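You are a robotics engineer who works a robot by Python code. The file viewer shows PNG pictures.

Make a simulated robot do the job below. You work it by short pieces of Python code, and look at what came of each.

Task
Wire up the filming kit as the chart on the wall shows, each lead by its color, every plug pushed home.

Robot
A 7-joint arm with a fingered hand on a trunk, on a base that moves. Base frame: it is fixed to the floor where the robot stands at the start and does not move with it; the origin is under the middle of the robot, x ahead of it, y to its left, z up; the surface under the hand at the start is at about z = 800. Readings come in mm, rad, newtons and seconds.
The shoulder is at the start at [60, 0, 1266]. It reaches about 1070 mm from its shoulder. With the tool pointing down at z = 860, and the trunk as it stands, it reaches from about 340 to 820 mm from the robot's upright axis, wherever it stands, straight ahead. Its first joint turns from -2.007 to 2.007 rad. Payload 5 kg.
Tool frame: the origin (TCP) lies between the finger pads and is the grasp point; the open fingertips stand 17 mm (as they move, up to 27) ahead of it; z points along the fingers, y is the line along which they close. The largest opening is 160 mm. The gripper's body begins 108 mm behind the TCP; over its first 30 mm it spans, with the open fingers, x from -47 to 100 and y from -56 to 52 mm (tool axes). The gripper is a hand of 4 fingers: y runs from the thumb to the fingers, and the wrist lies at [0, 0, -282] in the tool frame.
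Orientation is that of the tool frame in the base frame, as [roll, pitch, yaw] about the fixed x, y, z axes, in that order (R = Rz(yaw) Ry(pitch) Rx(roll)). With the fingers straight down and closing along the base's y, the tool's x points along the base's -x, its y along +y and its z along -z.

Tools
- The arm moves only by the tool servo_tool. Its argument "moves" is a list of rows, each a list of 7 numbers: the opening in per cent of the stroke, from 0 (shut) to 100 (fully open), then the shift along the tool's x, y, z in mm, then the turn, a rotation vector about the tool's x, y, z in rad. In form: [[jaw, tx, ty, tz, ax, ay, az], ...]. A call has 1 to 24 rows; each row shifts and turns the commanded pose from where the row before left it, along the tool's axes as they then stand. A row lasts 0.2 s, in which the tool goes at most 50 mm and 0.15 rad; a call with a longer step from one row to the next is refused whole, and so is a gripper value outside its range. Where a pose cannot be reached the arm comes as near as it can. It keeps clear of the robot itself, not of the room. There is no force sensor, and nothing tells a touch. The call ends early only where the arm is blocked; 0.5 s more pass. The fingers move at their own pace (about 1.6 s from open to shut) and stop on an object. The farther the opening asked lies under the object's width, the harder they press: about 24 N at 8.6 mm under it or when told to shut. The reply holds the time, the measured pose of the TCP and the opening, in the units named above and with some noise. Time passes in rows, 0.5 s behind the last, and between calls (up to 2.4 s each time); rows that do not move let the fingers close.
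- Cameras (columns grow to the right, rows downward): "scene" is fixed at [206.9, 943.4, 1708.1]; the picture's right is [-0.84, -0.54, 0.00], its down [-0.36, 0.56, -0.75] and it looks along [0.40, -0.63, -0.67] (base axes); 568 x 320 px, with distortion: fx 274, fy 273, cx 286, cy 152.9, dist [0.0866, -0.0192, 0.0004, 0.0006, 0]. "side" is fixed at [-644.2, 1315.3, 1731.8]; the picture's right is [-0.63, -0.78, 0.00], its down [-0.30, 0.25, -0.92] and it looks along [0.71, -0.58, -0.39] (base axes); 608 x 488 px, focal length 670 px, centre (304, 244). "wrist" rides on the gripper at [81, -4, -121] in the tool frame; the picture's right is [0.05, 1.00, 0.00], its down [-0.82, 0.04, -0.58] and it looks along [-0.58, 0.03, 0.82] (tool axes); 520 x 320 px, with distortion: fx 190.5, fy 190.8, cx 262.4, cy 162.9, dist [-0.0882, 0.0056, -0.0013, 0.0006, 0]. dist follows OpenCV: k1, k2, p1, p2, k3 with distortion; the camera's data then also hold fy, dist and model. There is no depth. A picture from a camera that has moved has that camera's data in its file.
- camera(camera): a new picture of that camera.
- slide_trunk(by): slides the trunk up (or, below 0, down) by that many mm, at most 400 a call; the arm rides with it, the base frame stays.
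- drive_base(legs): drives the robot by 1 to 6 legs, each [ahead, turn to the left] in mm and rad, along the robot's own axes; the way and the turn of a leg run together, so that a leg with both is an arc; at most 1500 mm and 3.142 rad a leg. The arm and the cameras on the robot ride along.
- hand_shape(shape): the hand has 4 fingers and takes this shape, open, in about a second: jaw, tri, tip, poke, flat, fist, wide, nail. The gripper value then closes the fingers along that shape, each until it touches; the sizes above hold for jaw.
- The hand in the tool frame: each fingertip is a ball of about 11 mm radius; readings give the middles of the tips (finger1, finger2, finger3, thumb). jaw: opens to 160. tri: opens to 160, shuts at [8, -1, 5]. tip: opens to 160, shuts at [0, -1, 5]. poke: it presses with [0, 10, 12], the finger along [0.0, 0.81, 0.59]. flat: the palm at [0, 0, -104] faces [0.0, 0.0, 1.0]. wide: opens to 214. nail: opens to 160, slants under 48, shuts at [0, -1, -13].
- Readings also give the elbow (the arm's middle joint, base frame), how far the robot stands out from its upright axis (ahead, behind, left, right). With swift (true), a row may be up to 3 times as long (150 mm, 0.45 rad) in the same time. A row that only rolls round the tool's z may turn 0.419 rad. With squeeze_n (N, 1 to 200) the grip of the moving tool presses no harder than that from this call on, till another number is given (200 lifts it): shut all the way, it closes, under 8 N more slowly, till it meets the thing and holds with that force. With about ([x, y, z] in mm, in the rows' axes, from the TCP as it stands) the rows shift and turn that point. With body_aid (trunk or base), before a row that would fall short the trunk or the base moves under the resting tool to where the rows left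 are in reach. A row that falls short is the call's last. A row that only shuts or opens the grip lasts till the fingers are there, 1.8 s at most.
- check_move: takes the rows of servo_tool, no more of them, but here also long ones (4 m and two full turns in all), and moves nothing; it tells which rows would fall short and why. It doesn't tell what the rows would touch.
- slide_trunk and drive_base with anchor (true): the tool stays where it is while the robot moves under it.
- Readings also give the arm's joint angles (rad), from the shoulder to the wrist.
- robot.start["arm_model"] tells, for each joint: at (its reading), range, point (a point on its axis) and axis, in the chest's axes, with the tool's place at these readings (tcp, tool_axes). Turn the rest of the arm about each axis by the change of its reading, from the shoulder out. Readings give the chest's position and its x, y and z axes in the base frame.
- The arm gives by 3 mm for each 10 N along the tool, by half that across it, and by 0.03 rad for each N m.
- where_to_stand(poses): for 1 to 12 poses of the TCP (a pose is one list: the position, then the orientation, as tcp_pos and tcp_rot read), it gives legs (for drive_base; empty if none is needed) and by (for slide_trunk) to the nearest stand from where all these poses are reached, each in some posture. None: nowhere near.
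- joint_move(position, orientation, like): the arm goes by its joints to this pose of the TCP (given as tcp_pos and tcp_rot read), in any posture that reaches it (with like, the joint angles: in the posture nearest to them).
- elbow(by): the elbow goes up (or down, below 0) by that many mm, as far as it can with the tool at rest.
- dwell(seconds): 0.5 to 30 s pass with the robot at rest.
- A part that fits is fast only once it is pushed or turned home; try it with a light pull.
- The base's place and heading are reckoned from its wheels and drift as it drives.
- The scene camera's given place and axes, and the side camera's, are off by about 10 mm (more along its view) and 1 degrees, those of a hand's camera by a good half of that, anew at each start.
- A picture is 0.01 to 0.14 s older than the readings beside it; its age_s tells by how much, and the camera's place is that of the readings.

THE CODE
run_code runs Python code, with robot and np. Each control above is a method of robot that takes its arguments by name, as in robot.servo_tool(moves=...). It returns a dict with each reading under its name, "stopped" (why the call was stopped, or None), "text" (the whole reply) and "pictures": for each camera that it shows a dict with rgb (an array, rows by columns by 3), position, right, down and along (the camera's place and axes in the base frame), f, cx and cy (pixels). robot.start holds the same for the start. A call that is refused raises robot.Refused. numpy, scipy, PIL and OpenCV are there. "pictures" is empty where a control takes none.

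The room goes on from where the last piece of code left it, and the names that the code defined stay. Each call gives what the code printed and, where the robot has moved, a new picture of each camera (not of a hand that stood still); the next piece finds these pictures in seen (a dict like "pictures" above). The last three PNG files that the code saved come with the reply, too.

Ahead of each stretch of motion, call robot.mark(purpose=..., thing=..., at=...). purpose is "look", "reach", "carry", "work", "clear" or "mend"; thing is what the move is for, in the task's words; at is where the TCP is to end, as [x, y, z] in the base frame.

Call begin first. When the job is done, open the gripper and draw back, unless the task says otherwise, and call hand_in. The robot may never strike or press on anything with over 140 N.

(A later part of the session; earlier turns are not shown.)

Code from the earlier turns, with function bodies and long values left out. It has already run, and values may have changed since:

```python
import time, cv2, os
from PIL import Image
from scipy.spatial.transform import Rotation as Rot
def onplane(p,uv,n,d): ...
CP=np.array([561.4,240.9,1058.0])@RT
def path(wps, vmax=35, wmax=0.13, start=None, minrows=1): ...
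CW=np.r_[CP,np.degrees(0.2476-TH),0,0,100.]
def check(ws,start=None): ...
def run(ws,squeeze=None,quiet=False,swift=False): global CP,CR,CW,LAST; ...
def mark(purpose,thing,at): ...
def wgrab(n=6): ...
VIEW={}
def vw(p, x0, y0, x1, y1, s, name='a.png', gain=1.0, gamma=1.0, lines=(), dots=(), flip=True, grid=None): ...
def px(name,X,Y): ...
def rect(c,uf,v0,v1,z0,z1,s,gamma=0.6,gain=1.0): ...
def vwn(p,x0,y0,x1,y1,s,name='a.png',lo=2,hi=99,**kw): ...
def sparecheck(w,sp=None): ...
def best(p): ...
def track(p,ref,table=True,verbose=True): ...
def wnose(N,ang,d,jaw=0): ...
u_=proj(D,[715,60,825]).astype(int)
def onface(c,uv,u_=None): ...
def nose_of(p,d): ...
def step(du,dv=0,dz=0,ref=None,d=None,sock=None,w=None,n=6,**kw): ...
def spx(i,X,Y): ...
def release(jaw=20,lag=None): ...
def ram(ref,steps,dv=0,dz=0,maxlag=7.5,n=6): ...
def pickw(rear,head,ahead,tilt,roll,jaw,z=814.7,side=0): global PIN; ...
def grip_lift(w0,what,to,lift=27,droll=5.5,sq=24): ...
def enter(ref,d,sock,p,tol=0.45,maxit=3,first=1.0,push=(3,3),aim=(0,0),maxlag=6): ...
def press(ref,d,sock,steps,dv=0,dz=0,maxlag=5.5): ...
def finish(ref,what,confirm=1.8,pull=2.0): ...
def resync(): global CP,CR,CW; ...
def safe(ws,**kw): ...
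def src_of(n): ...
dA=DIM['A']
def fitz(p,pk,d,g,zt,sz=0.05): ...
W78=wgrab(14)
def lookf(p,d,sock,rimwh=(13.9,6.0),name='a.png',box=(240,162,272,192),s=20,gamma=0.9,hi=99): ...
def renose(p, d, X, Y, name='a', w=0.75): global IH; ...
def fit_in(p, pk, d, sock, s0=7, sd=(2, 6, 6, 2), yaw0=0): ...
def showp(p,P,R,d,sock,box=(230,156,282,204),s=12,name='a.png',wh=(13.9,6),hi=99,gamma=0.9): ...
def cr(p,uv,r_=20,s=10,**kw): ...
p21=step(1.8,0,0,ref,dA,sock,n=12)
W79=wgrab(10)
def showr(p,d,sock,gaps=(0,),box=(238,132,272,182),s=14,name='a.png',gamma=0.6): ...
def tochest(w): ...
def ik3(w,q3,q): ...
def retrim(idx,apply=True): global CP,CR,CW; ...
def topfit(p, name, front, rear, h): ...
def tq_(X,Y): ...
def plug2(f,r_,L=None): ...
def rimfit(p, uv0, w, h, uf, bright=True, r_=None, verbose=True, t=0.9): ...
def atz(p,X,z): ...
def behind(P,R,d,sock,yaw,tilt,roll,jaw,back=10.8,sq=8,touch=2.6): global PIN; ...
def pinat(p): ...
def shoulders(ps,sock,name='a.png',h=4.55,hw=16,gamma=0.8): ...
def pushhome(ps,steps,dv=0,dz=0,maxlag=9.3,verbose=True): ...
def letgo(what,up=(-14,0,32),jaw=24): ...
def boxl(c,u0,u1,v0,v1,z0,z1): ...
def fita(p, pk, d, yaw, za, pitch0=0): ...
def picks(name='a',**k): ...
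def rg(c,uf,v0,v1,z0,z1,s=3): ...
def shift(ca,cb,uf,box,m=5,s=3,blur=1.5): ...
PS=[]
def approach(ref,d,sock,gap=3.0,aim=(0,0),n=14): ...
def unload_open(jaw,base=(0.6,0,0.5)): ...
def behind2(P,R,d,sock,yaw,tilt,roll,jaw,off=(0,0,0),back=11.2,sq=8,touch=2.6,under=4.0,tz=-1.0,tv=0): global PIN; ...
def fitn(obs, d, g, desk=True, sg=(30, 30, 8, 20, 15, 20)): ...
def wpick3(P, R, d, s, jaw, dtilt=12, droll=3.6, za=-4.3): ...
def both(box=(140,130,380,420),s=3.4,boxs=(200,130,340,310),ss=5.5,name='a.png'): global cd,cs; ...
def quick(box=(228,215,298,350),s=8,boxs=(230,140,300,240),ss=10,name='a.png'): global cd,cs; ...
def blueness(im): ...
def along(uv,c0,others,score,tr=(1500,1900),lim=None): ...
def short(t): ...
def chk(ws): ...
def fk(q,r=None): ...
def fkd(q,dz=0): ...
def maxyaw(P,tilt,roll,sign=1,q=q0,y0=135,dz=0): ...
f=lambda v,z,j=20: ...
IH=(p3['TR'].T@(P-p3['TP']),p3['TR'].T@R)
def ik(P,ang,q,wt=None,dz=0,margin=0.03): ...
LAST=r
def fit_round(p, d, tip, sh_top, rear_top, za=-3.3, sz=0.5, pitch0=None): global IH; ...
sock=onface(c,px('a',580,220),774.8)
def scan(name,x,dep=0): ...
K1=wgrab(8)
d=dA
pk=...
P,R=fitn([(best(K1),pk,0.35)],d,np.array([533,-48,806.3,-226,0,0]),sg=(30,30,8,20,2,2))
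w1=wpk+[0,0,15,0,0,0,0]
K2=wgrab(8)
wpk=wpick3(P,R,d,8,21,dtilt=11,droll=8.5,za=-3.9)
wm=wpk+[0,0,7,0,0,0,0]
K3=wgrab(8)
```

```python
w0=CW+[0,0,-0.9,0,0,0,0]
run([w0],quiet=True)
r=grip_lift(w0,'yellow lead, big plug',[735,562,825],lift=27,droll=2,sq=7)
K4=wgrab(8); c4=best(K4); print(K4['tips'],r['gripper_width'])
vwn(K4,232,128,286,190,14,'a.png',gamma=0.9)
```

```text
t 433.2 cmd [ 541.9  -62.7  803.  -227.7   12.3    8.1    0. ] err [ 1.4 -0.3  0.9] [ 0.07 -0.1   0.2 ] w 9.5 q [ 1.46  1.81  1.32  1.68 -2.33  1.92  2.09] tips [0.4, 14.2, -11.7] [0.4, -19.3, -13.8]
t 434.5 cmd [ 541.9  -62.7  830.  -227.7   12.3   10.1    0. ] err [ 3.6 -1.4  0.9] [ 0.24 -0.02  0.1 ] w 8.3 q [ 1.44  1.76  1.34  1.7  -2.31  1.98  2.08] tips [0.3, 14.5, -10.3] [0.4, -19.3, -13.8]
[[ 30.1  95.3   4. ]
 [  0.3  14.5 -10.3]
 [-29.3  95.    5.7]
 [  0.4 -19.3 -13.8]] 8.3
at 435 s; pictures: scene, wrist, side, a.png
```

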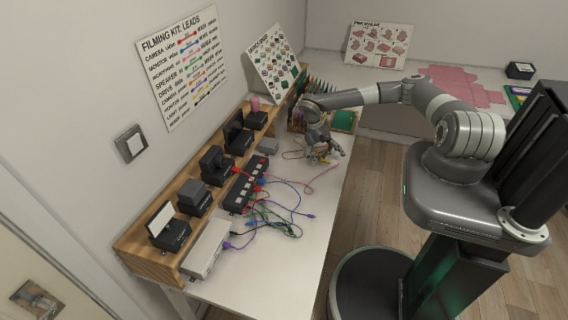

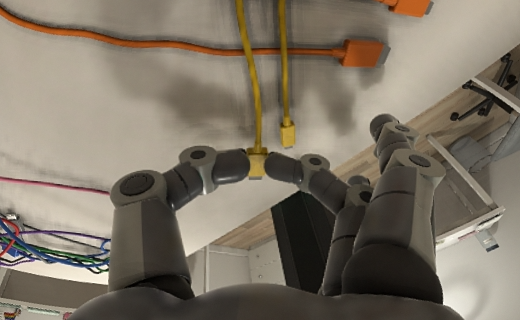

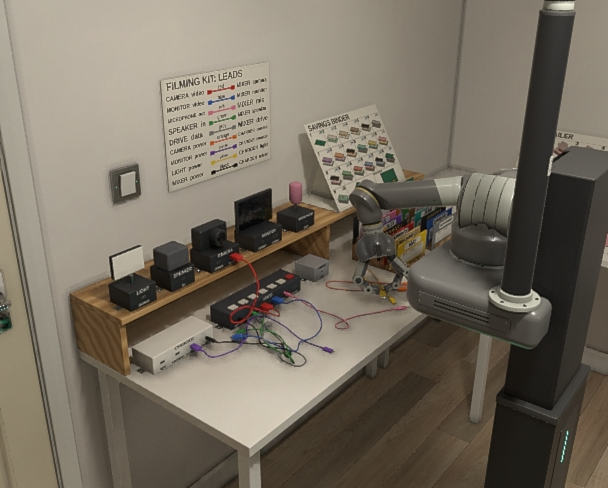

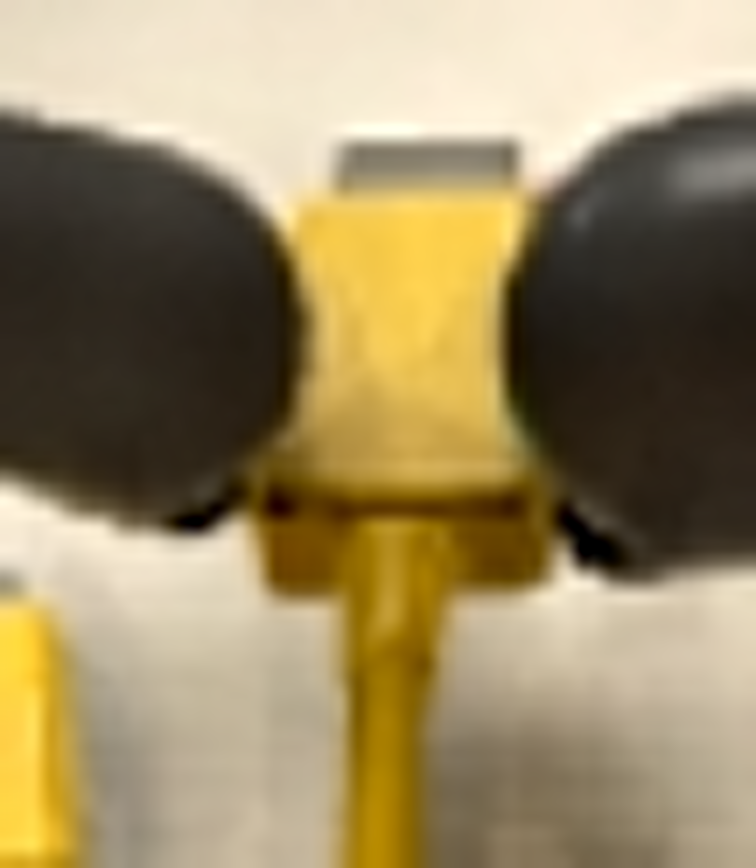

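```python
W=[[518,-15,862,-227,13,9,0],[505,50,950,-218,16,8,0],[515,60,1110,-195,20,6,0]]
ws=path(W,vmax=34,wmax=0.13); print(len(ws),short(chk(ws)))
print(short(chk(path(W+[[535,55,1345,-150,22,5,0]],vmax=34))))
r=safe(ws,quiet=True); K5=wgrab(2)
quick(box=(290,170,440,340),s=5,boxs=(270,100,360,210),ss=7.5)
vw(K5,0,0,520,320,2,'b.png',gamma=0.8)
```

```text
11 ok
ok
at 437 s; pictures: scene, wrist, side, a.png, b.png
```

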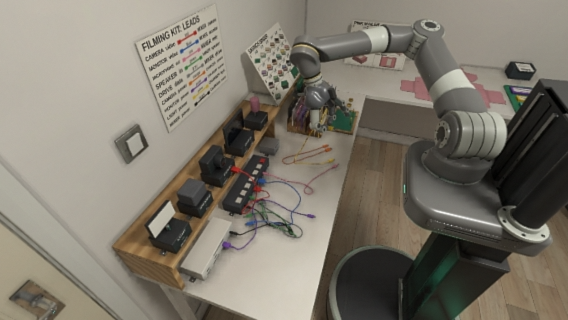

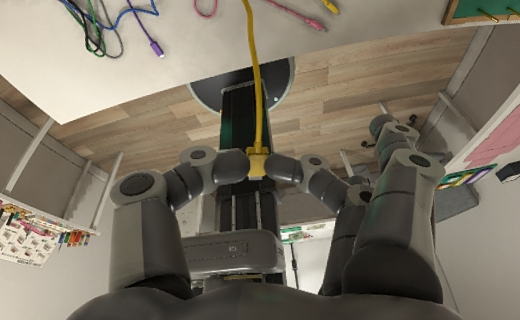

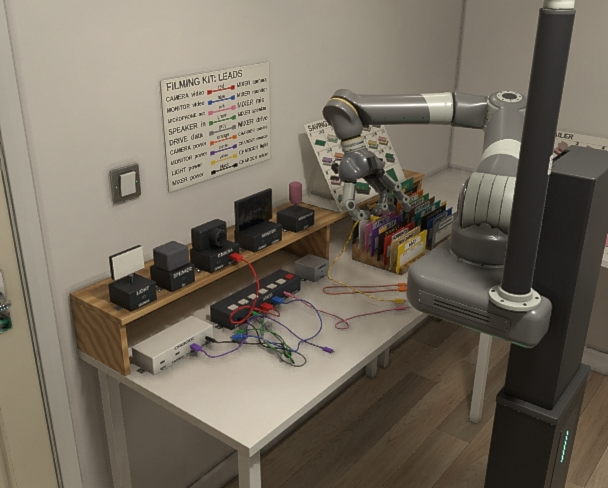

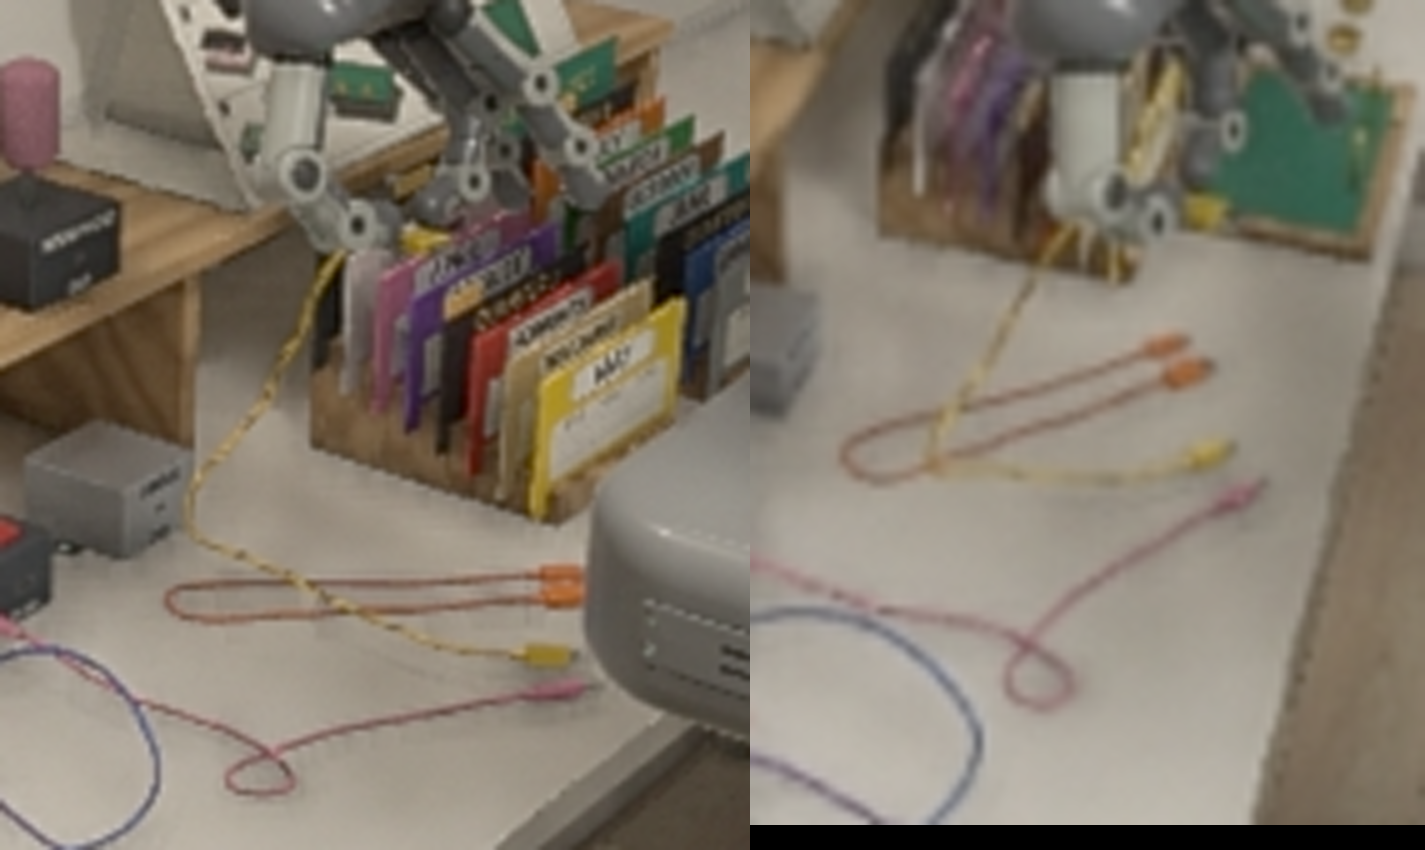

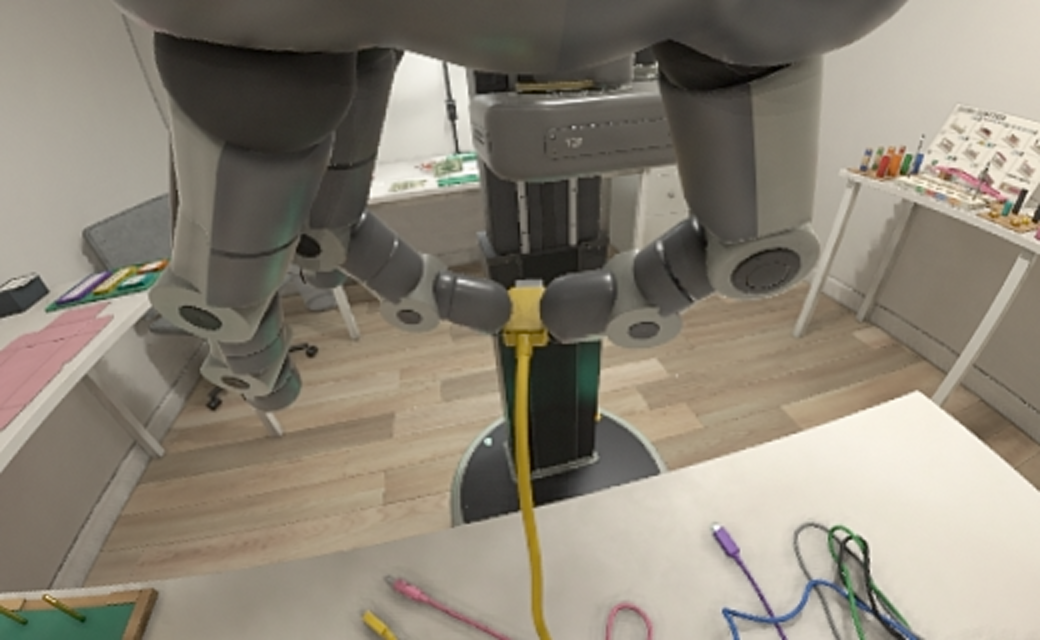

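```python
W=[[548,25,1230,-168,22,5,0],[572,5,1362,-130,22,5,0],[548,200,1378,-35,22,5,0],[503,400,1345,55,20,5,0]]
ws=path(W,vmax=36,wmax=0.14); print(len(ws),short(chk(ws[:24])), maxyaw(np.array([503,400,1345.]),20,5,q=np.array(LAST['joint angles']),y0=50))
t=check(ws); print(t[:300])
```

```text
33 ok (np.float64(445.0), array([-1.51, -0.31, -1.05,  1.93, -0.36,  1.48, -3.  ]), True)
every row is in reach
fingertips at the last pose, as now bent (base frame): [[300.0, 514.0, 1340.0], [386.0, 505.0, 1357.0], [323.0, 566.0, 1359.0], [416.0, 492.0, 1357.0]]
at 438 s; pictures: scene, wrist, side
```

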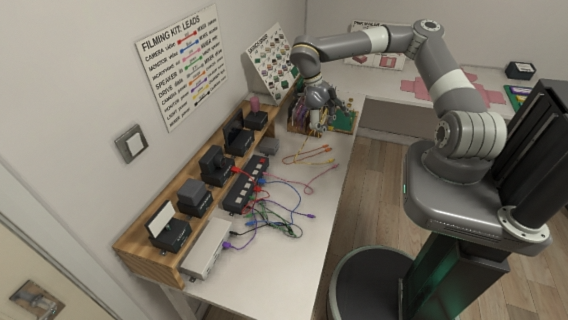

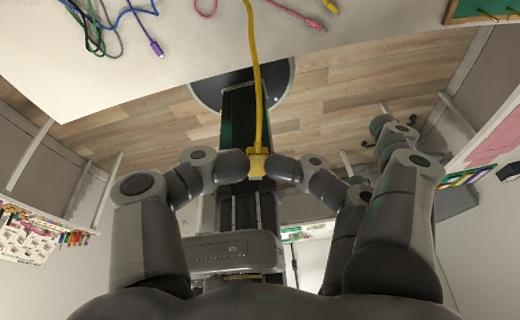

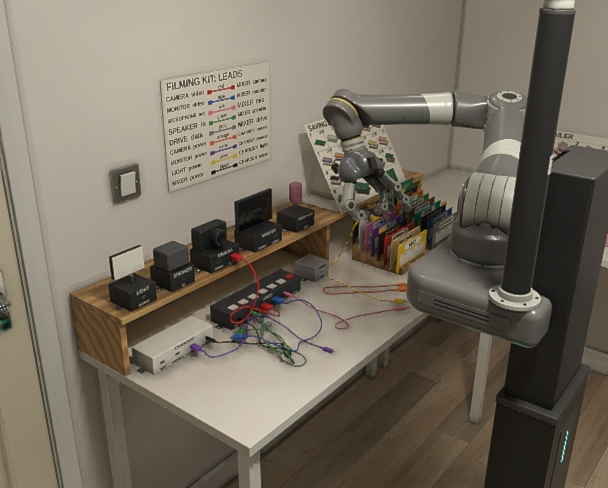

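```python
r=run(ws,quiet=True); print(r['stopped'],r['joint angles'],r['gripper_width']); K6=wgrab(2)
quick(box=(150,100,400,420),s=3,boxs=(180,100,400,320),ss=4)
vwn(K6,232,128,286,190,12,'b.png',gamma=0.9)
```

```text
None [0.977, 1.091, 2.246, 2.03, -1.442, 1.822, -1.731] 8.4
at 446 s; pictures: scene, wrist, side, a.png, b.png
```

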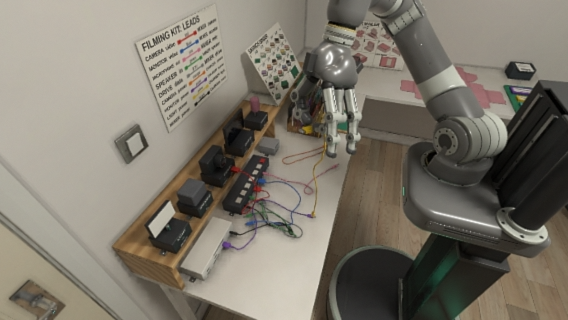

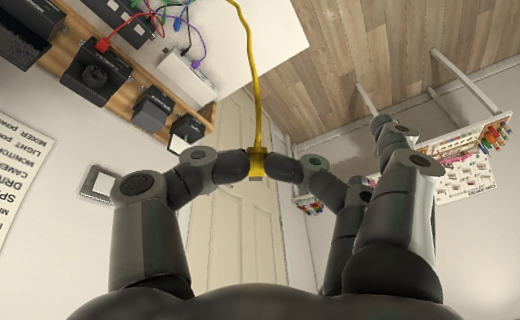

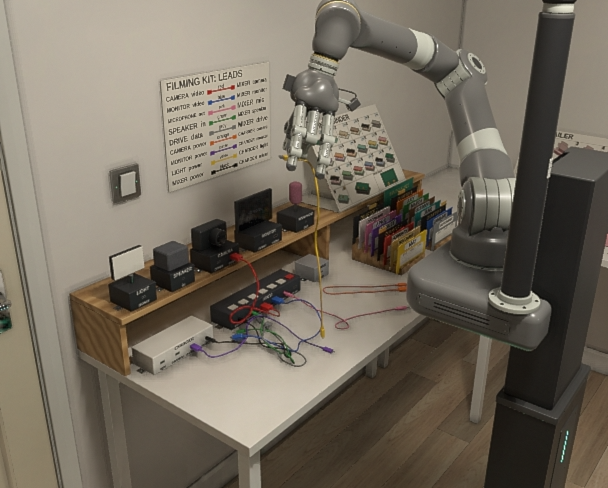

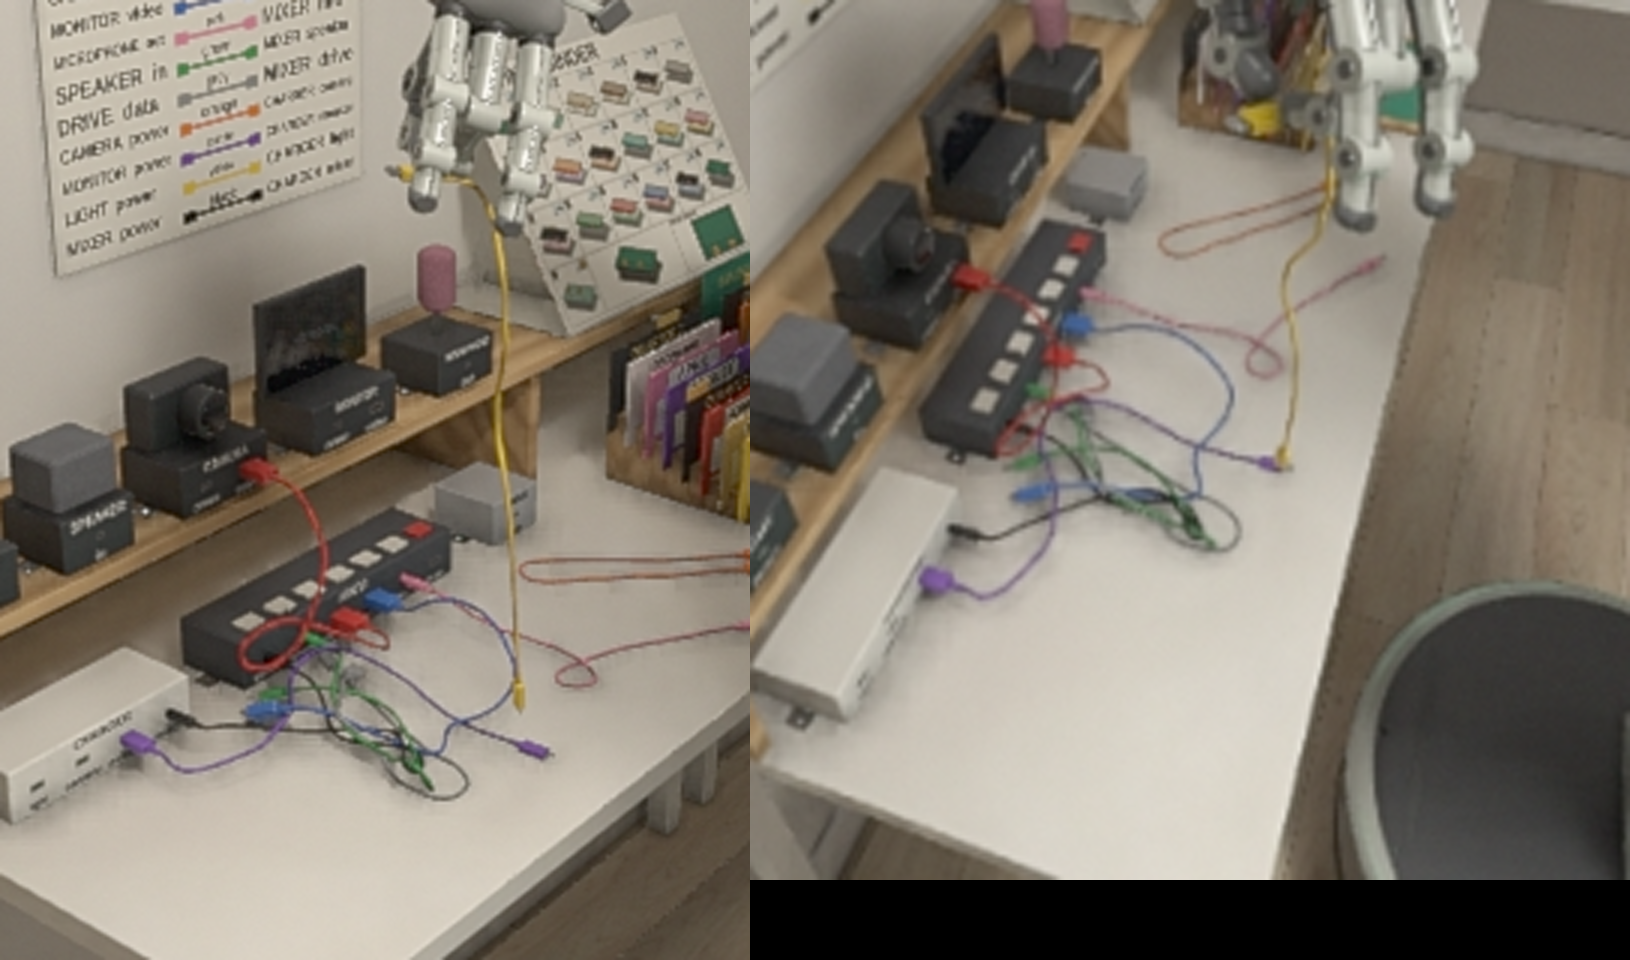

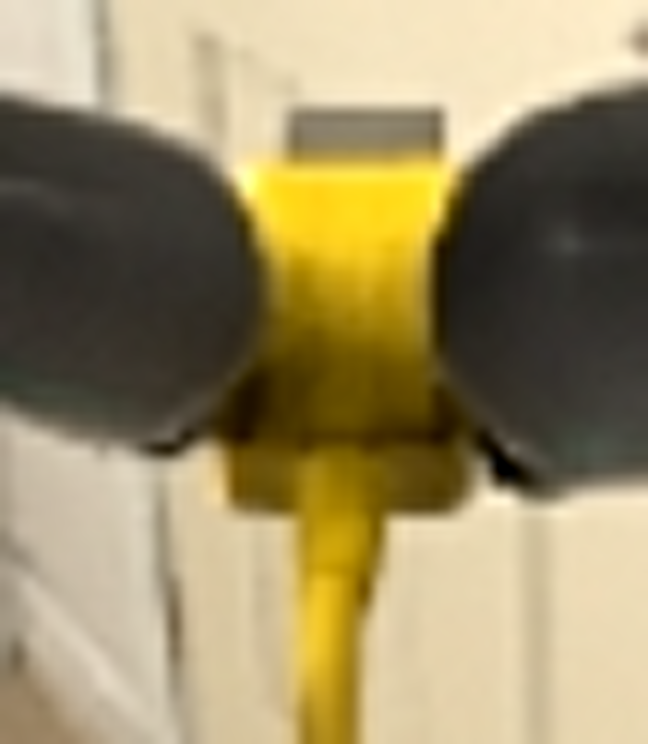

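```python
pk=picks('b',rlt=(214,440),rrt=(472,437),rlb=(226,512),rrb=(468,512),tlt=(288,110),trt=(443,110),frt=(456,158))
y=fita(K6,pk,d,55,-3.6,pitch0=8)
sock=np.array([773.7,562.5,824.5])
wv=wnose(sock+[-25,0,8],[0,0,0],d); print(wv.round(1))
W=[[510,425,1290,60,20,5,0],[525,490,1215,60,19,5,0],[555,558,1110,42,17,6,0],[610,583,1000,22,15,7,0],[675,572,895,wv[3]+5,13,8,0],wv]
ws=path(W,vmax=34,wmax=0.14); print(len(ws)); 
r=safe(ws,quiet=True); print(r['stopped'],r['joint angles'],r['elbow'])
W1=wgrab(10); ref=W1; PS.clear(); PS.append(W1); best(W1)
lookf(W1,d,sock,box=(228,140,290,205),s=11)
vw(W1,0,0,520,320,2,'b.png',gamma=0.8)
```

```text
IH [-16.7   -2.53  -0.88] hand ang [0.1 9.2 5.1] cost 10.0 fat -0.44
[723.4 565.3 829.2   0.1   9.2   5.1   0. ]
20
None [0.143, 1.621, 1.244, 1.401, -2.079, 1.318, -0.599] [474.9, 311.0, 1233.6]
at 453 s; pictures: scene, wrist, side, a.png, b.png
```

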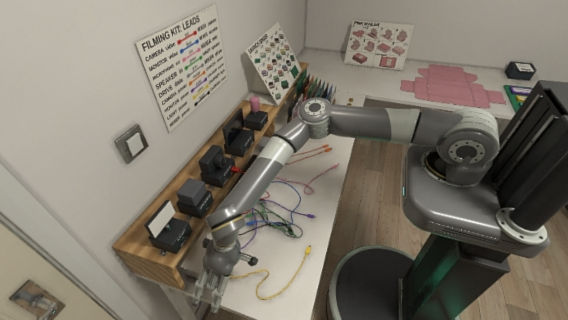

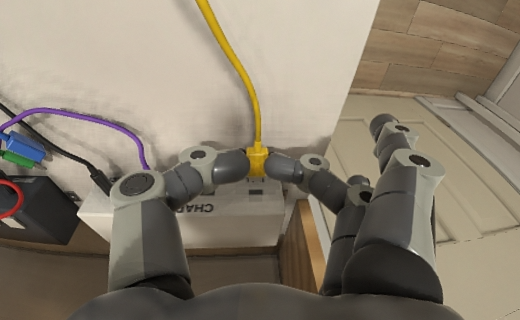

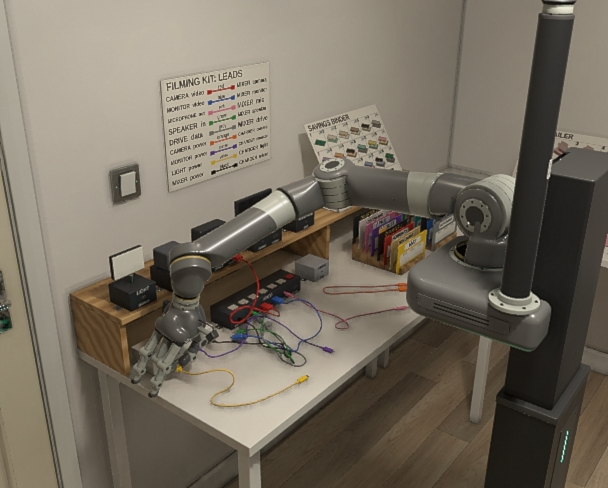

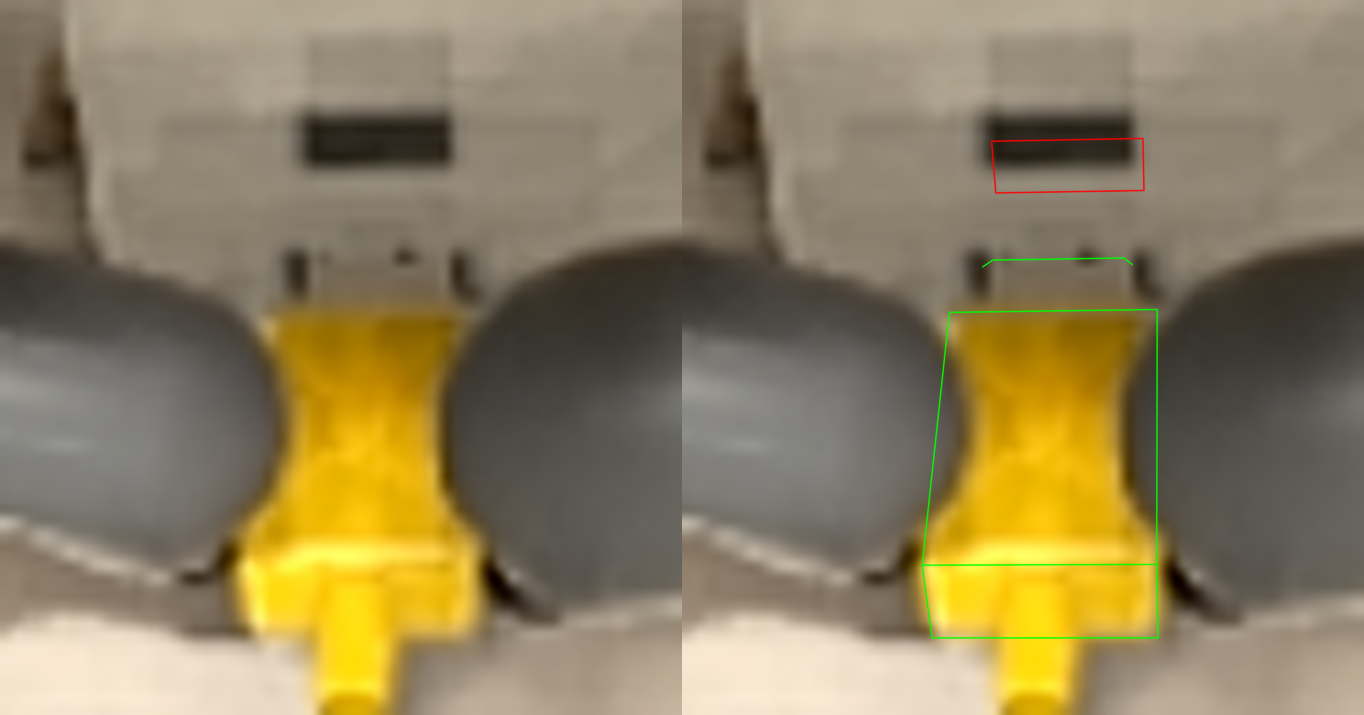

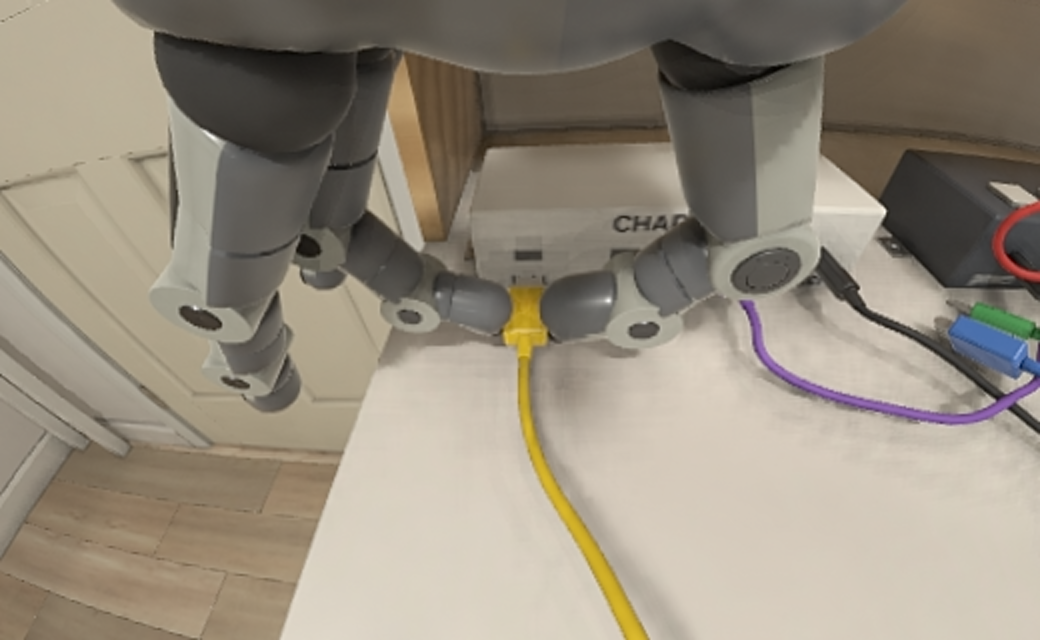

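```python
c=best(W1); print(W1['tcp']-W1['CP'], np.degrees(Rot.from_matrix(W1['R']@W1['CR'].T).as_rotvec()))
X=rimfit(W1,px('a',377,140),13.9,6,773.7,bright=False) if False else onface(c,px('a',377,140),773.7); print(X)
a=rect(c,773.7,380,610,790,865,6.5,gamma=1.0)
for z in (849.5,824.5,802.4):
    y_=int((865-z)*6.5)
    for x0 in range(0,a.shape[1],60): cv2.line(a,(x0,y_),(x0+12,y_),(0,255,0),1)
Image.fromarray(a).save('c.png')
```

```text
[-0.848 -0.865  0.811] [-0.129  0.083  0.081]
[772.169 563.091 828.572]
at 453 s; pictures: c.png
```

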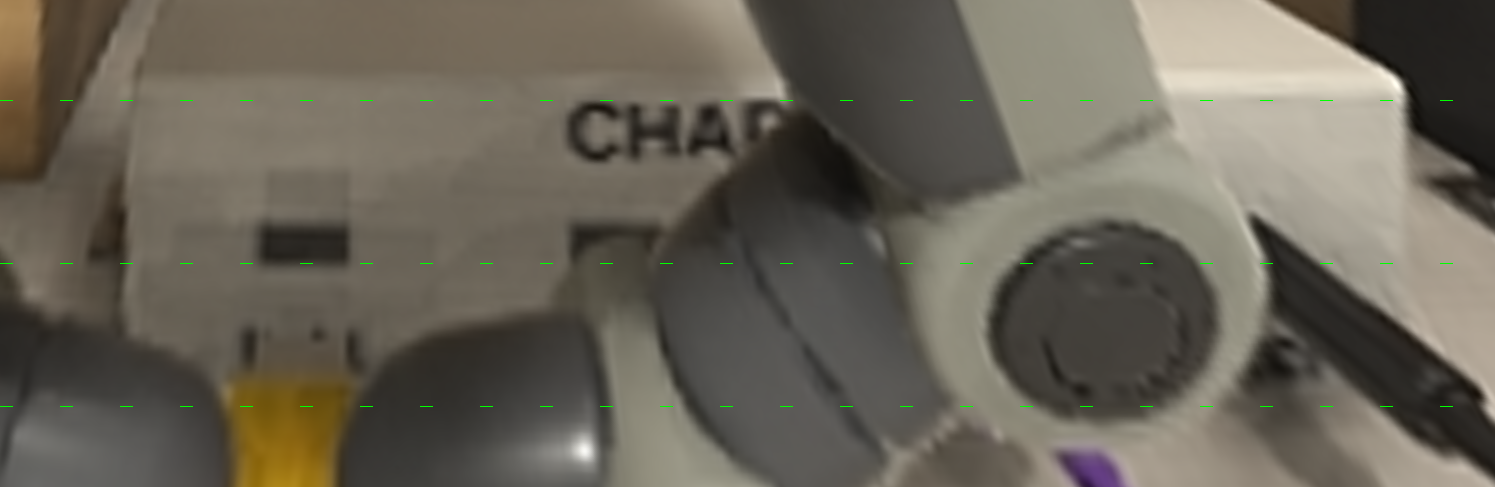

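```python
print(u_)
out=[]
for q_ in (W79,W78,p21,W1):
    a=rect(best(q_),773.7,380,610,795,860,5,gamma=1.0)
    for z in (849.5,824.5,802.4):
        y_=int((860-z)*5)
        for x0 in range(0,a.shape[1],50): cv2.line(a,(x0,y_),(x0+8,y_),(0,255,0),1)
    out.append(a)
Image.fromarray(np.vstack(out)).save('c.png')
for rf in (W79,W78,p21):
    q_=dict(W1); track(q_,rf)
```

```text
[309 292]
track [-1.13 -0.58 -0.25] [-0.06  0.08  0.03] sd [0.64 0.81 0.6 ] n 3 0 res 0.06
track [-0.39 -2.45 -1.89] [-0.06  0.07  0.16] sd [0.5  0.18 0.35] n 5 0 res 0.13
track [ 0.9  -0.23  0.97] [-0.15  0.05  0.17] sd [0.57 0.63 0.55] n 2 1 res 0.17
at 453 s; pictures: c.png
```

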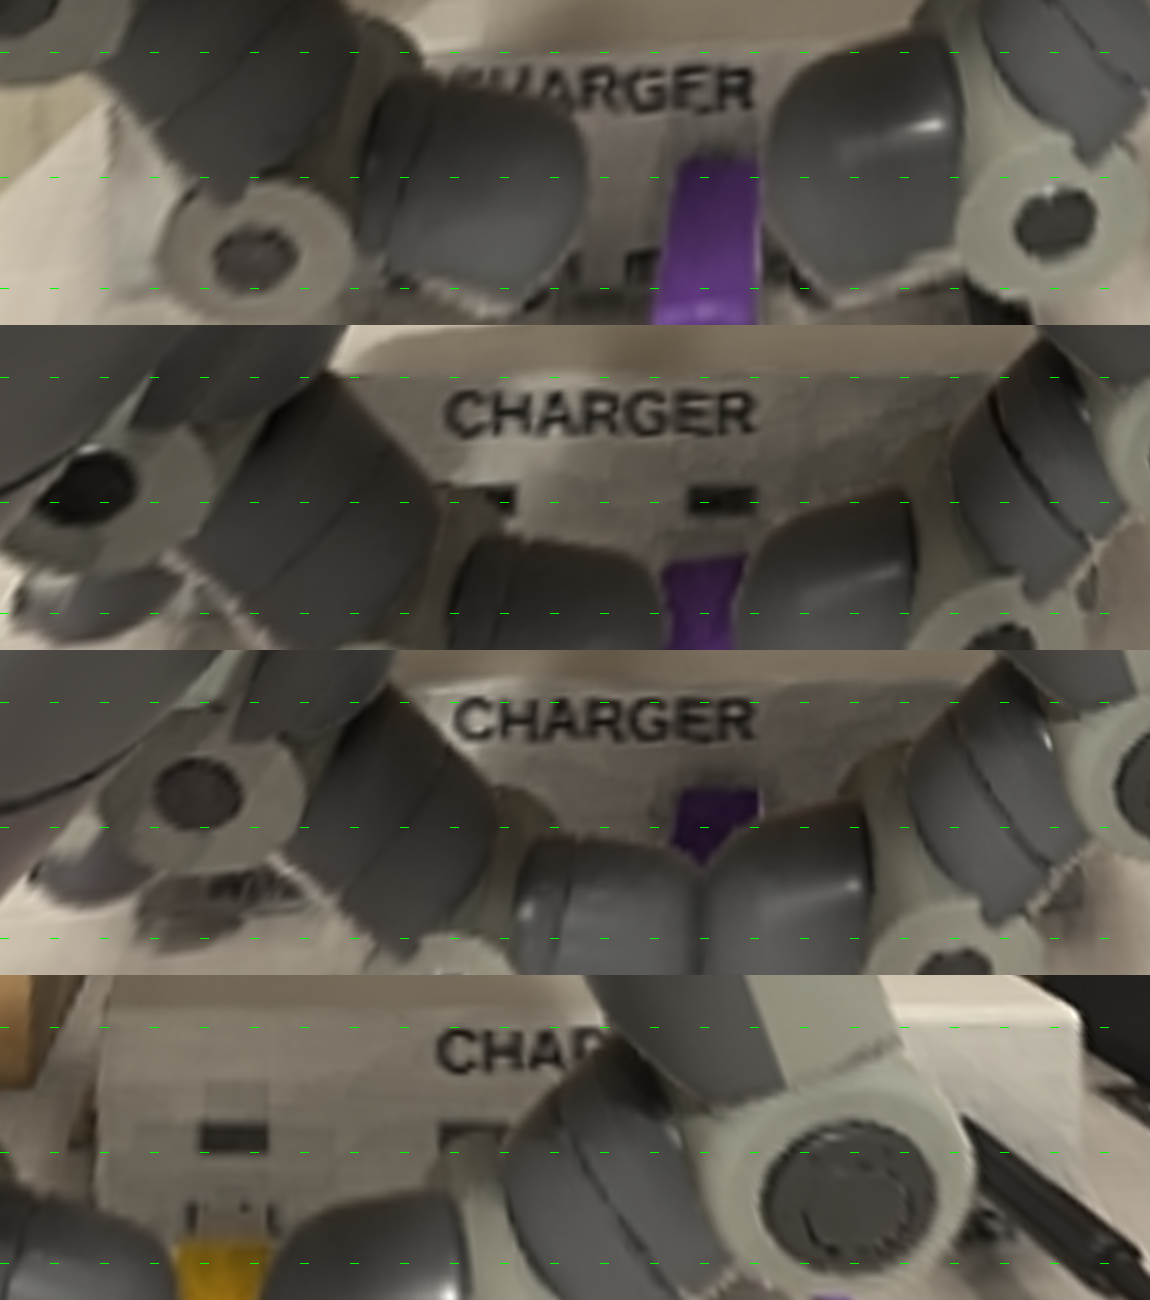

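```python
c=best(W1)
def onu(c,uv,u): return np.array(onplane(c,uv,[1,0,0],u)).reshape(3)
vwn(W1,228,140,290,205,11,'a.png')
sock=onu(c,px('a',377,140),775.0); print(sock)
def los(p,d):
    v=nose_of(p,d)-best(p)['position']; return v/v[0]
L_=los(W1,d); print(L_)
tgt=sock-3.5*L_; e=nose_of(W1,d)-tgt; print(e)
mark('carry','yellow plug to CHARGER light',CP-e)
p=step(0,ref=ref,d=d,sock=sock,w=[CW-np.r_[e*f,0,0,0,0] for f in (0.3,0.7,0.92,1)],n=14)
lookf(p,d,sock,box=(236,158,276,194),s=18)
```

```text
[775.    563.282 826.48 ]
[ 1.     0.072 -0.841]
[-23.218  -0.931   3.46 ]
lag [0.13 0.33 1.07] rot [-0.14  0.06  0.05] nose-sock [-2.94  0.51  3.61] w 8.4 [0.6, 13.9, -11.8] [0.4, -19.3, -13.8]
at 454 s; pictures: scene, wrist, side, a.png
```

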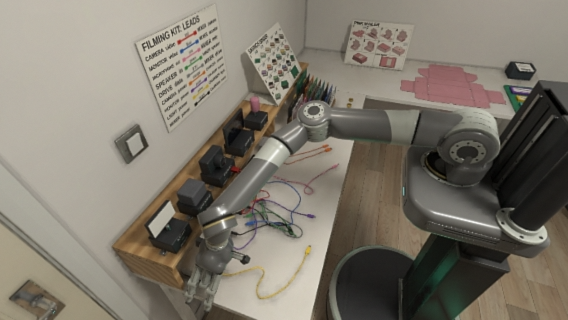

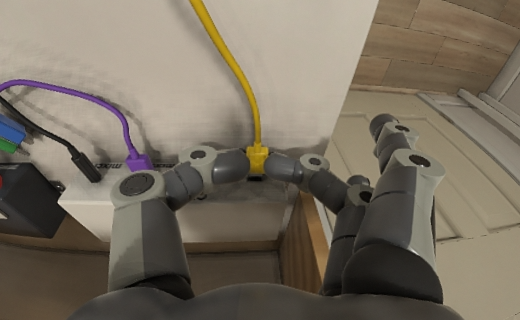

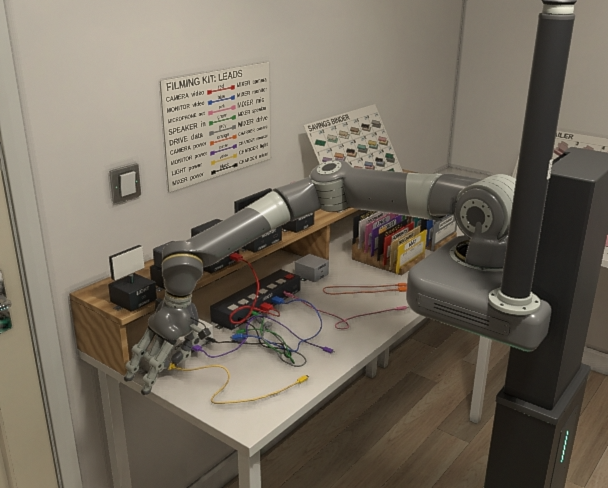

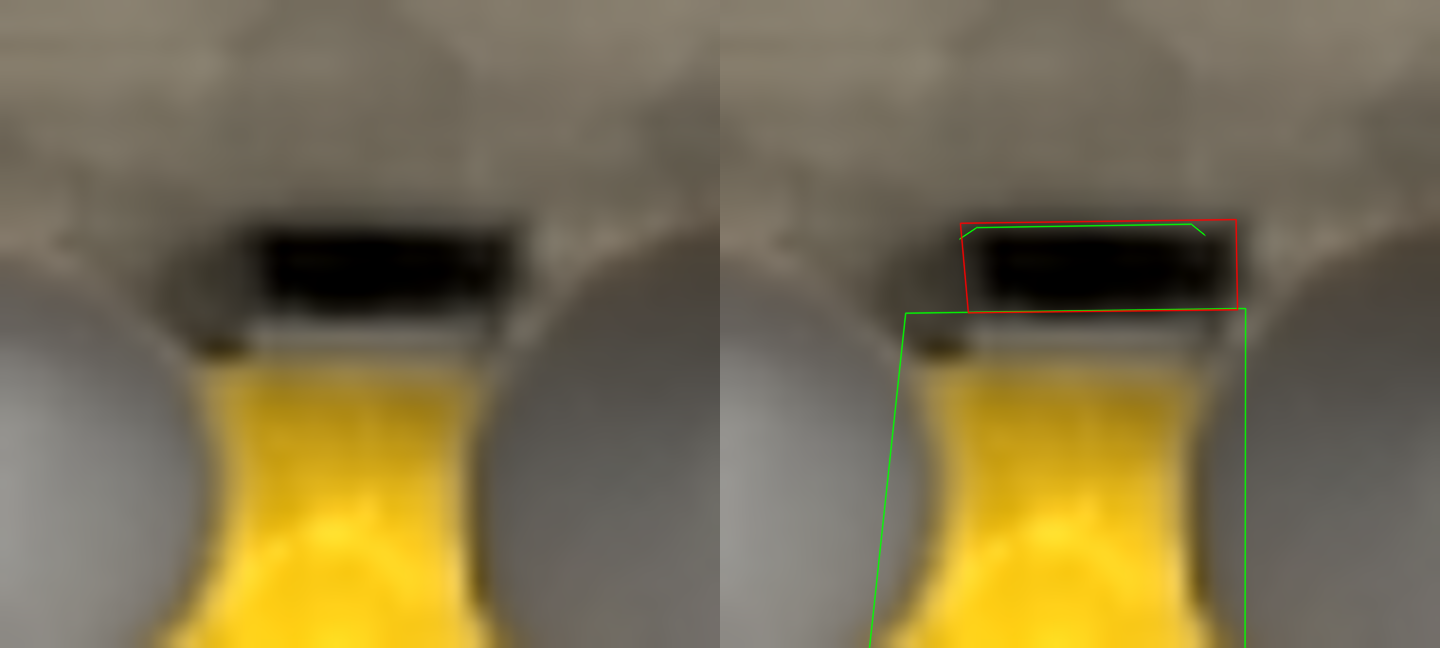

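```python
p1=p
a=vwn(W1,234,134,282,190,16,'b.png',gamma=0.8); b=vwn(p1,234,134,282,190,16,'a.png',gamma=0.8)
Image.fromarray(np.hstack([b,a])).save('a.png'); os.remove('b.png') if os.path.exists('b.png') else 0
print(W1['tips'],p1['tips'])
```

```text
[[ 30.1  95.3   4. ]
 [  0.6  13.9 -11.8]
 [-29.3  95.    5.7]
 [  0.4 -19.3 -13.8]] [[ 30.1  95.3   4. ]
 [  0.6  13.9 -11.8]
 [-29.3  95.    5.7]
 [  0.4 -19.3 -13.8]]
at 454 s; pictures: a.png
```

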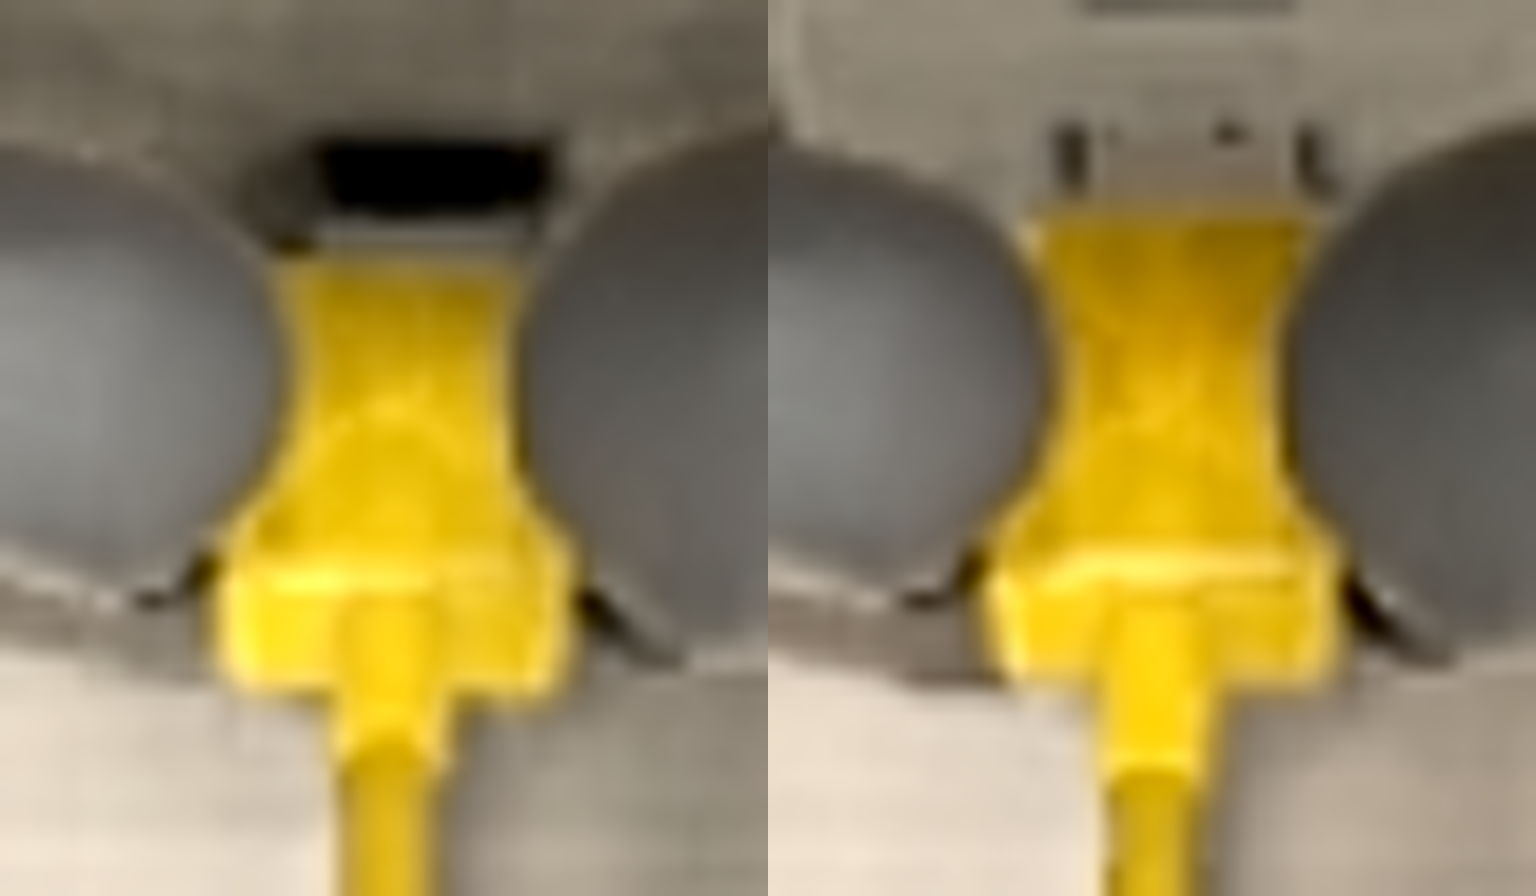

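```python
vwn(p1,234,134,282,190,16,None,gamma=0.8); VIEW['a']=(234,134,16,768,896,True)
pk=picks('a',rlt=(218,580),rrt=(574,574),rlb=(230,694),rrb=(566,694),flt=(266,264),frt=(538,258))
IH0=IH
y=fita(p1,pk,d,0,-3.0,pitch0=-6)
print(nose_of(p1,d)-sock)
lookf(p1,d,sock,box=(234,134,282,190),s=14)
```

```text
IH [-15.08  -2.07   1.79] hand ang [-1.1 17.5  3.8] cost 10.9 fat -0.15
[-4.214  1.506 -0.525]
at 454 s; pictures: a.png
```

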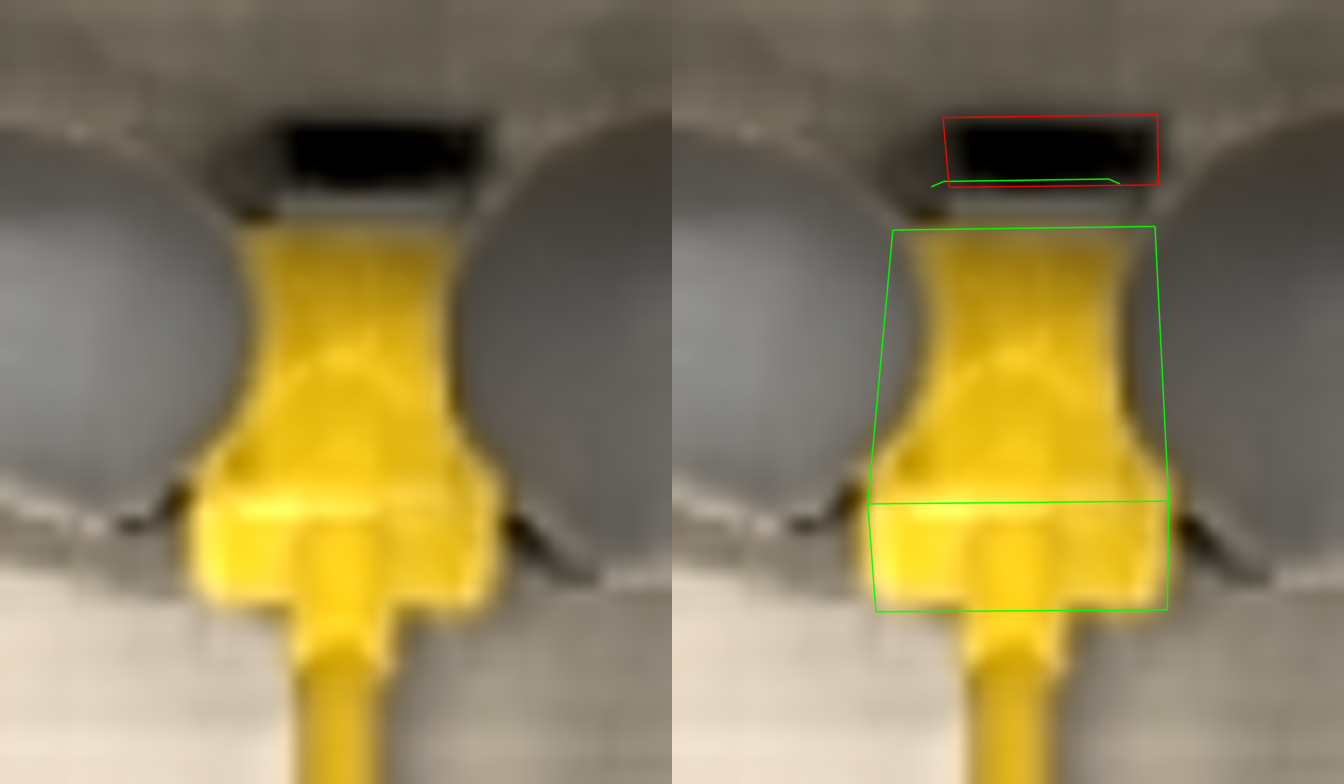

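```python
renose(p1,d,371,180)
wv=wnose(sock-2.5*np.array([1,0.05,-0.7])-(p1['TP']-p1['CP']),[0,-1,0],d); print(wv.round(2),CW.round(2))
mark('work','yellow plug into CHARGER light',wv+[10,0,0,0,0,0,0])
p2=step(0,ref=ref,d=d,sock=sock,w=[CW+(wv-CW)*f for f in (0.3,0.7,1,1,1)],n=14,squeeze=24)
lookf(p2,d,sock,box=(234,134,282,190),s=14)
```

```text
renose [-0.04  1.54] [-0.01 -0.44 -0.01]
[748.37 565.83 824.88   0.29  16.57   3.39   0.  ] [746.57 566.24 825.73   0.07   9.23   5.08   0.  ]
lag [-1.61 -0.36  0.42] rot [ 0.05 -0.02  0.08] nose-sock [-4.24 -0.78  1.11] w 6.4 [-0.5, 13.2, -11.1] [0.2, -18.0, -13.1]
at 455 s; pictures: scene, wrist, side, a.png
```

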